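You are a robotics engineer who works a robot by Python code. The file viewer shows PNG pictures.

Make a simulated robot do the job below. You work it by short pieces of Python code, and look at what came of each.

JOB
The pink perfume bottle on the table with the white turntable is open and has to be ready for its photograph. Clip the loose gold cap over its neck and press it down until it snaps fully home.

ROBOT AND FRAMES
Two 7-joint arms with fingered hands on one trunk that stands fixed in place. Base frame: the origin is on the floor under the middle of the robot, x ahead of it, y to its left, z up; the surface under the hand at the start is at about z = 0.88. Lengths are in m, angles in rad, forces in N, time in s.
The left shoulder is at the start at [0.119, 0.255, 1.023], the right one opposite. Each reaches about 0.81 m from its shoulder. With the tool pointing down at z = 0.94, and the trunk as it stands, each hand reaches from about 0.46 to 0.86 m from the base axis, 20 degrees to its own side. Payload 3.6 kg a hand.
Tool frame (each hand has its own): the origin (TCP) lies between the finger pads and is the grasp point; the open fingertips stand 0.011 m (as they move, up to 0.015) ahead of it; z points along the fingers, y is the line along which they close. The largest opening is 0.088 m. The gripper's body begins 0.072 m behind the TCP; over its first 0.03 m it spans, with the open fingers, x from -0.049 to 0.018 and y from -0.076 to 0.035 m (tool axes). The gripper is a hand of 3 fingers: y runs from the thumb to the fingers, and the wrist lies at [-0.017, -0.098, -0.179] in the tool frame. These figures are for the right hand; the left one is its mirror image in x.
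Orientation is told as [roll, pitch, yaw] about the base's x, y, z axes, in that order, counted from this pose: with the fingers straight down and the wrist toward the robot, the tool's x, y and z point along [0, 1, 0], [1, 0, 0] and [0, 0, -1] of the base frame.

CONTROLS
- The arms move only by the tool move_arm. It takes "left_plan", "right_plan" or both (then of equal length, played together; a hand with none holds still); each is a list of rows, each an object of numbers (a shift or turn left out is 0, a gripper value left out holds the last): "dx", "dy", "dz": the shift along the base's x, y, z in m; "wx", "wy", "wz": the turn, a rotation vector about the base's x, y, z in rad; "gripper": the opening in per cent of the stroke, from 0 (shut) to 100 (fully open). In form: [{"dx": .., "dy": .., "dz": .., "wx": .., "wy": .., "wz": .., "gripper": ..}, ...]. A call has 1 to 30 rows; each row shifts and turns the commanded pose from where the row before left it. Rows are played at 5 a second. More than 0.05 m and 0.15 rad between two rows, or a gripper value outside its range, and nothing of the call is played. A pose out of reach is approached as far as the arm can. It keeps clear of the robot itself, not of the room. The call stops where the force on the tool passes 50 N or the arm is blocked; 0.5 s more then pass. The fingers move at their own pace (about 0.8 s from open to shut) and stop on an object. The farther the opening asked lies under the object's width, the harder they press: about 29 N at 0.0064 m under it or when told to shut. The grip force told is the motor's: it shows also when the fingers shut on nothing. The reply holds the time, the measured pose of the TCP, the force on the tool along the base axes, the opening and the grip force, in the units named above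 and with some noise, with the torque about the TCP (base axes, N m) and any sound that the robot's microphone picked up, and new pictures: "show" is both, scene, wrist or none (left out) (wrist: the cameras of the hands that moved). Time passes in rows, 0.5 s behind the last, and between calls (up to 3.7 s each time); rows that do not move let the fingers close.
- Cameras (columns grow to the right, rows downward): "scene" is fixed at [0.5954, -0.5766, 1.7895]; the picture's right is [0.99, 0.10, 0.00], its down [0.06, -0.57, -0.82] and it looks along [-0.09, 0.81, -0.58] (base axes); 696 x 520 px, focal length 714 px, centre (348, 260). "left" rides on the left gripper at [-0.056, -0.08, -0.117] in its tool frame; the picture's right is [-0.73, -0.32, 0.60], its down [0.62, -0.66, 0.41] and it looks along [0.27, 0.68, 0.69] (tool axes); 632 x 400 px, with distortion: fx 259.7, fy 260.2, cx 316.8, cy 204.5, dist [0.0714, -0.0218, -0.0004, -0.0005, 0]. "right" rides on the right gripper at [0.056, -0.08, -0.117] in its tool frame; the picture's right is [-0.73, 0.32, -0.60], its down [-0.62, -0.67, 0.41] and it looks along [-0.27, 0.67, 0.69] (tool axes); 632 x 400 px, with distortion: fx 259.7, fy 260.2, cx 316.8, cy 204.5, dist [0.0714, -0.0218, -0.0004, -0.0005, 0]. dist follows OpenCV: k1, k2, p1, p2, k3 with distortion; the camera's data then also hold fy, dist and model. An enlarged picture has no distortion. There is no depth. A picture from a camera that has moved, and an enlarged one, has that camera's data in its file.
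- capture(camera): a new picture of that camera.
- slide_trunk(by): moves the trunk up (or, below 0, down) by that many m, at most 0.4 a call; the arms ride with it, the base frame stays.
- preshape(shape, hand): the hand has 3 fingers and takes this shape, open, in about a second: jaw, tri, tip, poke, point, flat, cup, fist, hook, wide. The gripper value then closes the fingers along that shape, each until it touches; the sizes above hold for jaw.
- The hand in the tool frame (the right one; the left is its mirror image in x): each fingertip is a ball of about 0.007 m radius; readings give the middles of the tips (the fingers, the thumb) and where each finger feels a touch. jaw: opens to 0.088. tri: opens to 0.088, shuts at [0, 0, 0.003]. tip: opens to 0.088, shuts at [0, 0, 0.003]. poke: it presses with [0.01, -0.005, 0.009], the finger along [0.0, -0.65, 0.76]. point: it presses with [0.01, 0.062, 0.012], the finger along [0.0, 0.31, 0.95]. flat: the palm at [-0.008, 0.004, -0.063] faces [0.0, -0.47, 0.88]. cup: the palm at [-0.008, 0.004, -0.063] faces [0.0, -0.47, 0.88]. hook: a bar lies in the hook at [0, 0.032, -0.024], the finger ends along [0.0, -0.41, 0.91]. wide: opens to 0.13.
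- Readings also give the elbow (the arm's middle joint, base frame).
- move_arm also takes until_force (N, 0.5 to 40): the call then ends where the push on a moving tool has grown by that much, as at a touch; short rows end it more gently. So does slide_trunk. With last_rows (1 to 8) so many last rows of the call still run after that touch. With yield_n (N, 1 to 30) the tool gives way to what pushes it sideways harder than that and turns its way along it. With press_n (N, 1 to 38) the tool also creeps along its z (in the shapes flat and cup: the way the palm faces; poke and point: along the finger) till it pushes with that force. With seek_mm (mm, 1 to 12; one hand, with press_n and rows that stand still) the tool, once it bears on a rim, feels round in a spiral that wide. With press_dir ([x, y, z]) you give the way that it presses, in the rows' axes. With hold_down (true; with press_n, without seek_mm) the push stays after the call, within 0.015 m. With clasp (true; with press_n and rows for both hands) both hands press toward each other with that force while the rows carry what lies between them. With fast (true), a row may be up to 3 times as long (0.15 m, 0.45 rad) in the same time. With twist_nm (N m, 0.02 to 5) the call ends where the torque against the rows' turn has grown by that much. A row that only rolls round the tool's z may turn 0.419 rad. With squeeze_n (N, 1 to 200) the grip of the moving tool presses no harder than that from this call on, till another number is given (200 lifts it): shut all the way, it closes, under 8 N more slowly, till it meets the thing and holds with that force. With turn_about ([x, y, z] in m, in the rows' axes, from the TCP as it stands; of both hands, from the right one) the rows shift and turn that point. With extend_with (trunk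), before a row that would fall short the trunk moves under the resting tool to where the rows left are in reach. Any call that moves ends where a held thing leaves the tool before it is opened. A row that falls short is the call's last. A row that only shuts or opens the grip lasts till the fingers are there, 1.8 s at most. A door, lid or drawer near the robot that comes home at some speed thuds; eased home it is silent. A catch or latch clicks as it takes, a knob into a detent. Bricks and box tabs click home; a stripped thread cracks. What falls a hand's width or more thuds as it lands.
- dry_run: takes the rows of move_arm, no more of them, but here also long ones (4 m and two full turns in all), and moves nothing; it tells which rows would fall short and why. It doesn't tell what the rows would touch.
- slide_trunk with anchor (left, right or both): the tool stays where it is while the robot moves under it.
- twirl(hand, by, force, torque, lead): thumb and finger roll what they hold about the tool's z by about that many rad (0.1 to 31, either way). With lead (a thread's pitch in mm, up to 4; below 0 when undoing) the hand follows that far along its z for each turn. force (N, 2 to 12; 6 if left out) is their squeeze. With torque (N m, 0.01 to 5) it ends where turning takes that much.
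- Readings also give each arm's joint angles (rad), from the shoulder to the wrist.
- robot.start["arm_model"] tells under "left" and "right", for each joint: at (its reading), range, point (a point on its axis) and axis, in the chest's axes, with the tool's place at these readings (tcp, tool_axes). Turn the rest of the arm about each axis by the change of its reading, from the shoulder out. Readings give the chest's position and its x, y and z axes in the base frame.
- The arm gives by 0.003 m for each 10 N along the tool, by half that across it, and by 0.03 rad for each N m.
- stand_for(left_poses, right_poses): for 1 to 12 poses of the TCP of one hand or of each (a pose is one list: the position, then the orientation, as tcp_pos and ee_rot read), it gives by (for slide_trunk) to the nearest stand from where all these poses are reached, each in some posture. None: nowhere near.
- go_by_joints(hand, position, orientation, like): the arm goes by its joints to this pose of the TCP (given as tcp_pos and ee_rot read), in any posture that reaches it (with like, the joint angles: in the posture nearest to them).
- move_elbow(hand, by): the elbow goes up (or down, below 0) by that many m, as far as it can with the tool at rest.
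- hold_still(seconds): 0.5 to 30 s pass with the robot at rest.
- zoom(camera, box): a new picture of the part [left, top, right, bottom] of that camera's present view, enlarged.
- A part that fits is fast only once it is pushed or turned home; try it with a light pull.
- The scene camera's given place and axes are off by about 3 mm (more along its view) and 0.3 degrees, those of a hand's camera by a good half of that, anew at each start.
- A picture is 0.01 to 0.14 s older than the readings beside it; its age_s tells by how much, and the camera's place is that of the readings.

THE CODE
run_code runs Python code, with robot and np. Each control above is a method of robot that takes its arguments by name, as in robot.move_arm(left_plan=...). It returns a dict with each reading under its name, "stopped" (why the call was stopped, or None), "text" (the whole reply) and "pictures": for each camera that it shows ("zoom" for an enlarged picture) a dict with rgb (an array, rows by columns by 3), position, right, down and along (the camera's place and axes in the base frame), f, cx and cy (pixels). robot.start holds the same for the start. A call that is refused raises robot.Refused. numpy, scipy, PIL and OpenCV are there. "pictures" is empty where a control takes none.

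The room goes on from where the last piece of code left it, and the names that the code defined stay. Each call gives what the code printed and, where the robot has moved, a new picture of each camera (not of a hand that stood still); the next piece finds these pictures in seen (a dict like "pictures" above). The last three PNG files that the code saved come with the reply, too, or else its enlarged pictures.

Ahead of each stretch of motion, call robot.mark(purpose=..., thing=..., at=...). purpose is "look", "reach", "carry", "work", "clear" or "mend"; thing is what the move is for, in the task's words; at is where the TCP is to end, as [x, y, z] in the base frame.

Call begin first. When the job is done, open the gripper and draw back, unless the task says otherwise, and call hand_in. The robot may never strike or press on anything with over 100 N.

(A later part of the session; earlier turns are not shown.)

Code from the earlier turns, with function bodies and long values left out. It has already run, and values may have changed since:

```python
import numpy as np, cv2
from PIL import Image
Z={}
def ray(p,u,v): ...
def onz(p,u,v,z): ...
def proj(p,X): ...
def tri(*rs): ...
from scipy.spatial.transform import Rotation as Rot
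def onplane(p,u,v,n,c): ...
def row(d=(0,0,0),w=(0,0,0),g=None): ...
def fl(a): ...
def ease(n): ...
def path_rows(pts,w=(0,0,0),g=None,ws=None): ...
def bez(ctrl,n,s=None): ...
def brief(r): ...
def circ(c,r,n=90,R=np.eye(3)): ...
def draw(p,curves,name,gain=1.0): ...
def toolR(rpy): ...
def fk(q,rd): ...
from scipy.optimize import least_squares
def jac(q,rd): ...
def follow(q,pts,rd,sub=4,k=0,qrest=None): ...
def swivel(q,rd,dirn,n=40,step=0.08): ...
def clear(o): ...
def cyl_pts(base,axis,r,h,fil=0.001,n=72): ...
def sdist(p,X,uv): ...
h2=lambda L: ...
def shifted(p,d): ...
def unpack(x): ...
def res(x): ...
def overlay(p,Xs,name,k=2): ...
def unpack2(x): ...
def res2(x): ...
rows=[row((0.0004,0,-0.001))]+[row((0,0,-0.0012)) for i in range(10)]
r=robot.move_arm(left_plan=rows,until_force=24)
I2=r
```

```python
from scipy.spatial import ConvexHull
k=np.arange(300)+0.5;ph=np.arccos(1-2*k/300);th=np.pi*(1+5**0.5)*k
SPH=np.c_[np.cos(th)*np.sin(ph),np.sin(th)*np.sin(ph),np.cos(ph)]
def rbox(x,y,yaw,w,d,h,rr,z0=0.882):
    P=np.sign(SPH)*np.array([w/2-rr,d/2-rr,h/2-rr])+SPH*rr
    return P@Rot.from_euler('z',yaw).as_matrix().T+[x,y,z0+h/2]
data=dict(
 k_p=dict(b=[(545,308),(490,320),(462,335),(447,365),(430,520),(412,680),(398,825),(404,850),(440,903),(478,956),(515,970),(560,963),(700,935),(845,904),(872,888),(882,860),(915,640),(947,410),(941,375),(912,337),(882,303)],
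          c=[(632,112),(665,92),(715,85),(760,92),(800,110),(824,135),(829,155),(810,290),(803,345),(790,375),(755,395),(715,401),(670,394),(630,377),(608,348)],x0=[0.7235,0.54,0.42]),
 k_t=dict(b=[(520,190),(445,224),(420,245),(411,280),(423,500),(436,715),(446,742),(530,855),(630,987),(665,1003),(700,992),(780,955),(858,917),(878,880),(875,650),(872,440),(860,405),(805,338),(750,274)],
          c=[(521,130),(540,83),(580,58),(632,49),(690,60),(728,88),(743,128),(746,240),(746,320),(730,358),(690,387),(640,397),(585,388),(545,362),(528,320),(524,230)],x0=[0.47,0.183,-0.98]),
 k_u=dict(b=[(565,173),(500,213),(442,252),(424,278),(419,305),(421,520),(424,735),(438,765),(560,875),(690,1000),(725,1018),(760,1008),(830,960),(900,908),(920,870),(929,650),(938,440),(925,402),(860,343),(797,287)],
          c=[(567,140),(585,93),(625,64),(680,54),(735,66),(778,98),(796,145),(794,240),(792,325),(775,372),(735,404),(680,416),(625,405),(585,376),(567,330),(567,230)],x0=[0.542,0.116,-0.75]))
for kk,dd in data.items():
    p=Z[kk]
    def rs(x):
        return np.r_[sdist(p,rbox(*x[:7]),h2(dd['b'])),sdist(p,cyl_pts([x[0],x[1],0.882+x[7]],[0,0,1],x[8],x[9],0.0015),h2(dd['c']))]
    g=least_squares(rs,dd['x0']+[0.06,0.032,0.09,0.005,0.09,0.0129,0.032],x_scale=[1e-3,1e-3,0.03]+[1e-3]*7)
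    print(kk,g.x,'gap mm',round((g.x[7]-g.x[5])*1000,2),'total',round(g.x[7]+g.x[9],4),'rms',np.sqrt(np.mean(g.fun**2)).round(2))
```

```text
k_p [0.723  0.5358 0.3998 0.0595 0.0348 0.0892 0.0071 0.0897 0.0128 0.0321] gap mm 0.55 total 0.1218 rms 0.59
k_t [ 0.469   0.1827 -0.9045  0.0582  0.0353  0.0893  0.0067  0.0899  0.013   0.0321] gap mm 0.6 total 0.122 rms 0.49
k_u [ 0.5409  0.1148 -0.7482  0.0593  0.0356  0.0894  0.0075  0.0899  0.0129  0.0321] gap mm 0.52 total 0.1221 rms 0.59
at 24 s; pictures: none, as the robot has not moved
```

```python
P0=np.array([0.7238,0.536,0.9885])
end=np.array([0.64,0.495,1.11])
up=np.array([P0,P0+[0,0,0.008],P0+[0,0,0.022]])
tail=bez([up[-1],up[-1]+[0,0,0.035],[0.68,0.515,1.09],end],7,s=np.sin(np.linspace(0,np.pi/2,8)))
pts=np.vstack([up,tail[1:]])
print(pts)
o=follow(I2['left_joint angles'],pts,I2);print(clear(o));print(o[-1])
rows=[row((0,0,0.005)),row((0,0,0.005)),row(g=35),row(g=52),row(g=52)]+path_rows(pts,g=[52,52,52,55,65,78,90,100,100])
d=robot.dry_run(left_plan=rows);print(d['text'])
if 'every row' in d['text'] and clear(o).min()>0.085:
    robot.mark(purpose='clear',thing='gold cap on the pink bottle',at=fl(end))
    r=robot.move_arm(left_plan=rows,show='both')
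    print(r['text'])
```

```text
[[0.7238 0.536  0.9885]
 [0.7238 0.536  0.9965]
 [0.7238 0.536  1.0105]
 [0.7178 0.5331 1.0349]
 [0.703  0.5259 1.0586]
 [0.6843 0.5168 1.0788]
 [0.6662 0.508  1.0938]
 [0.6519 0.5009 1.1034]
 [0.643  0.4965 1.1085]
 [0.64   0.495  1.11  ]]
[0.1227 0.1347 0.1473 0.1478 0.1451 0.1429 0.1414 0.1405 0.1402]
(array([ 1.9758,  0.8388, -0.8458,  1.1617,  0.7776, -1.8349,  0.5823]), array([0.3336, 0.4702, 1.0873]), array([0.64 , 0.495, 1.11 ]))
every row is in reach
left fingertips at the last pose, as now bent (base frame): [[0.659, 0.495, 1.107], [0.647, 0.512, 1.107], [0.627, 0.485, 1.107]]
time: 28.6
left_tcp_pos: [0.6397, 0.4947, 1.1089]
left_ee_rot: [-0.009, -0.021, 0.606]
left_wrist_force: [0.1, -0.4, -0.7]
left_wrist_torque: [0.0, -0.02, -0.02]
left_gripper_width: 0.0809
left_finger_force: 0.0
left_shape: jaw
left_fingertips: [[-0.0099, 0.0507, 0.0035], [0.0093, 0.0514, 0.0022], [-0.0009, -0.0514, -0.0003]]
left_joint angles: [1.97, 0.836, -0.838, 1.164, 0.775, -1.852, 0.579]
left_elbow: [0.3365, 0.4724, 1.0872]
right_tcp_pos: [0.4145, 0.0211, 1.1876]
right_ee_rot: [-0.003, 0.002, -0.001]
right_wrist_force: [-0.3, -0.2, 0.4]
right_wrist_torque: [-0.01, 0.0, 0.05]
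right_gripper_width: 0.0875
right_finger_force: 0.0
right_shape: jaw
right_fingertips: [[0.0096, 0.051, 0.0036], [-0.0105, 0.0508, 0.0027], [0.0001, -0.0508, 0.0011]]
right_joint angles: [2.517, 0.091, -1.147, 1.573, -1.517, 2.0, -1.637]
right_elbow: [0.3451, -0.2566, 1.2452]
left joints allow a turn about the tool's z of: [1.222, -1.222]
trunk travel left (down, up): [-0.179, 0.578]
chest position: [0.1001, 0.0014, 1.0386]
chest axes: [[0.9683, -0.0003, -0.2498], [0.0, 1.0, -0.0012], [0.2498, 0.0012, 0.9683]]
stops so far: 1
at 29 s; pictures: scene, left
```

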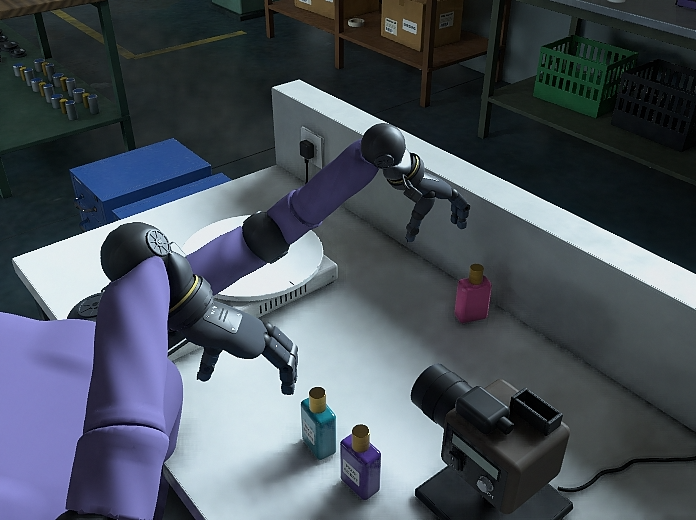

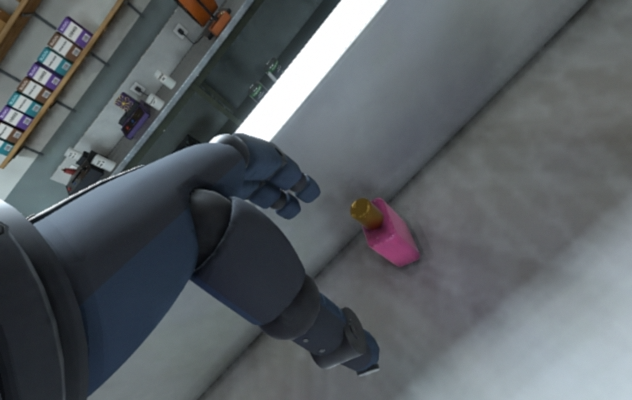

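```python
Z['f_p']=robot.zoom(camera='scene',box=[430,258,520,328])['pictures']['zoom']
overlay(Z['f_p'],[rbox(0.723,0.5358,0.3998,0.0595,0.0348,0.0892,0.0071),cyl_pts([0.723,0.5358,0.882+0.0897],[0,0,1],0.0128,0.0321,0.0015)],'f_p.png')
Z['f_l']=robot.zoom(camera='left',box=[325,185,445,275])['pictures']['zoom']
overlay(Z['f_l'],[],'f_l.png',1)
Z['f_t']=robot.zoom(camera='scene',box=[160,190,400,370])['pictures']['zoom']
Image.fromarray(Z['f_t']['rgb']).save('f_t.png')
```

```text
at 32 s; pictures: f_p.png, f_l.png, f_t.png
```

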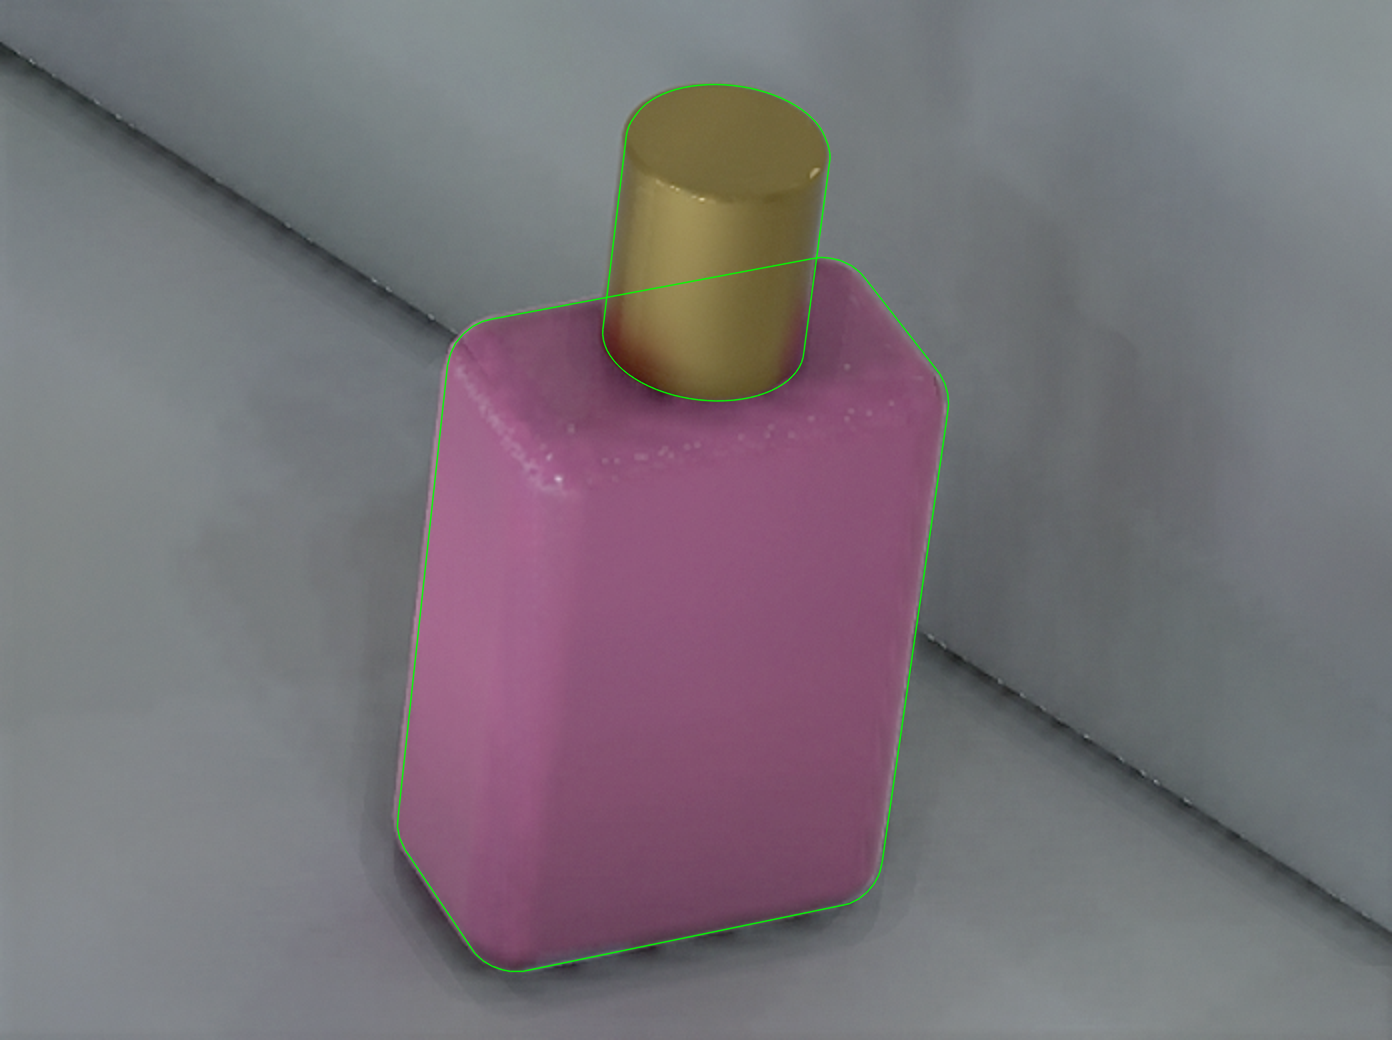

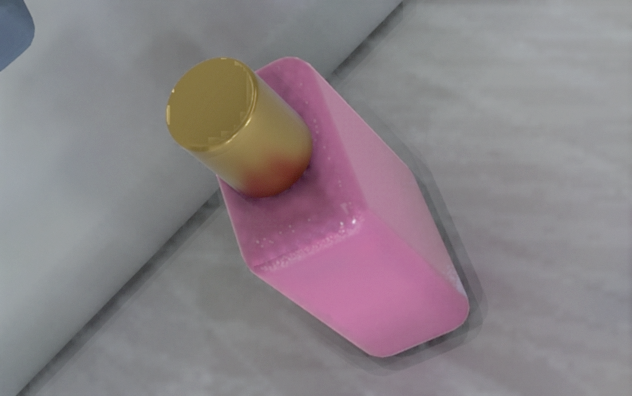

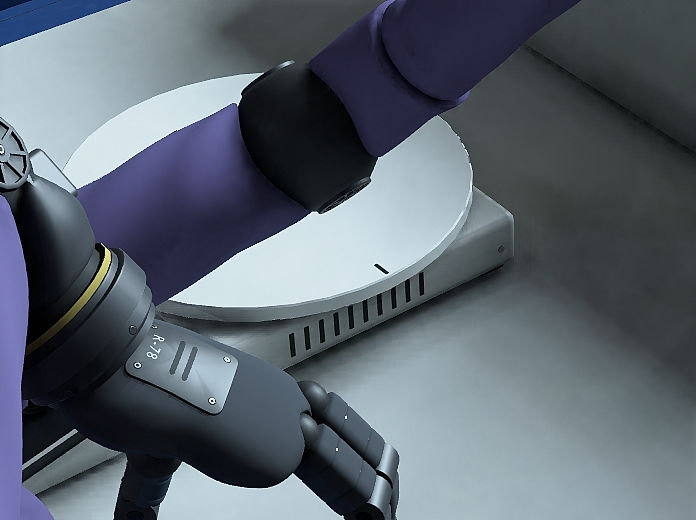

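Request:
hand_in()

```text
Handed in.
```

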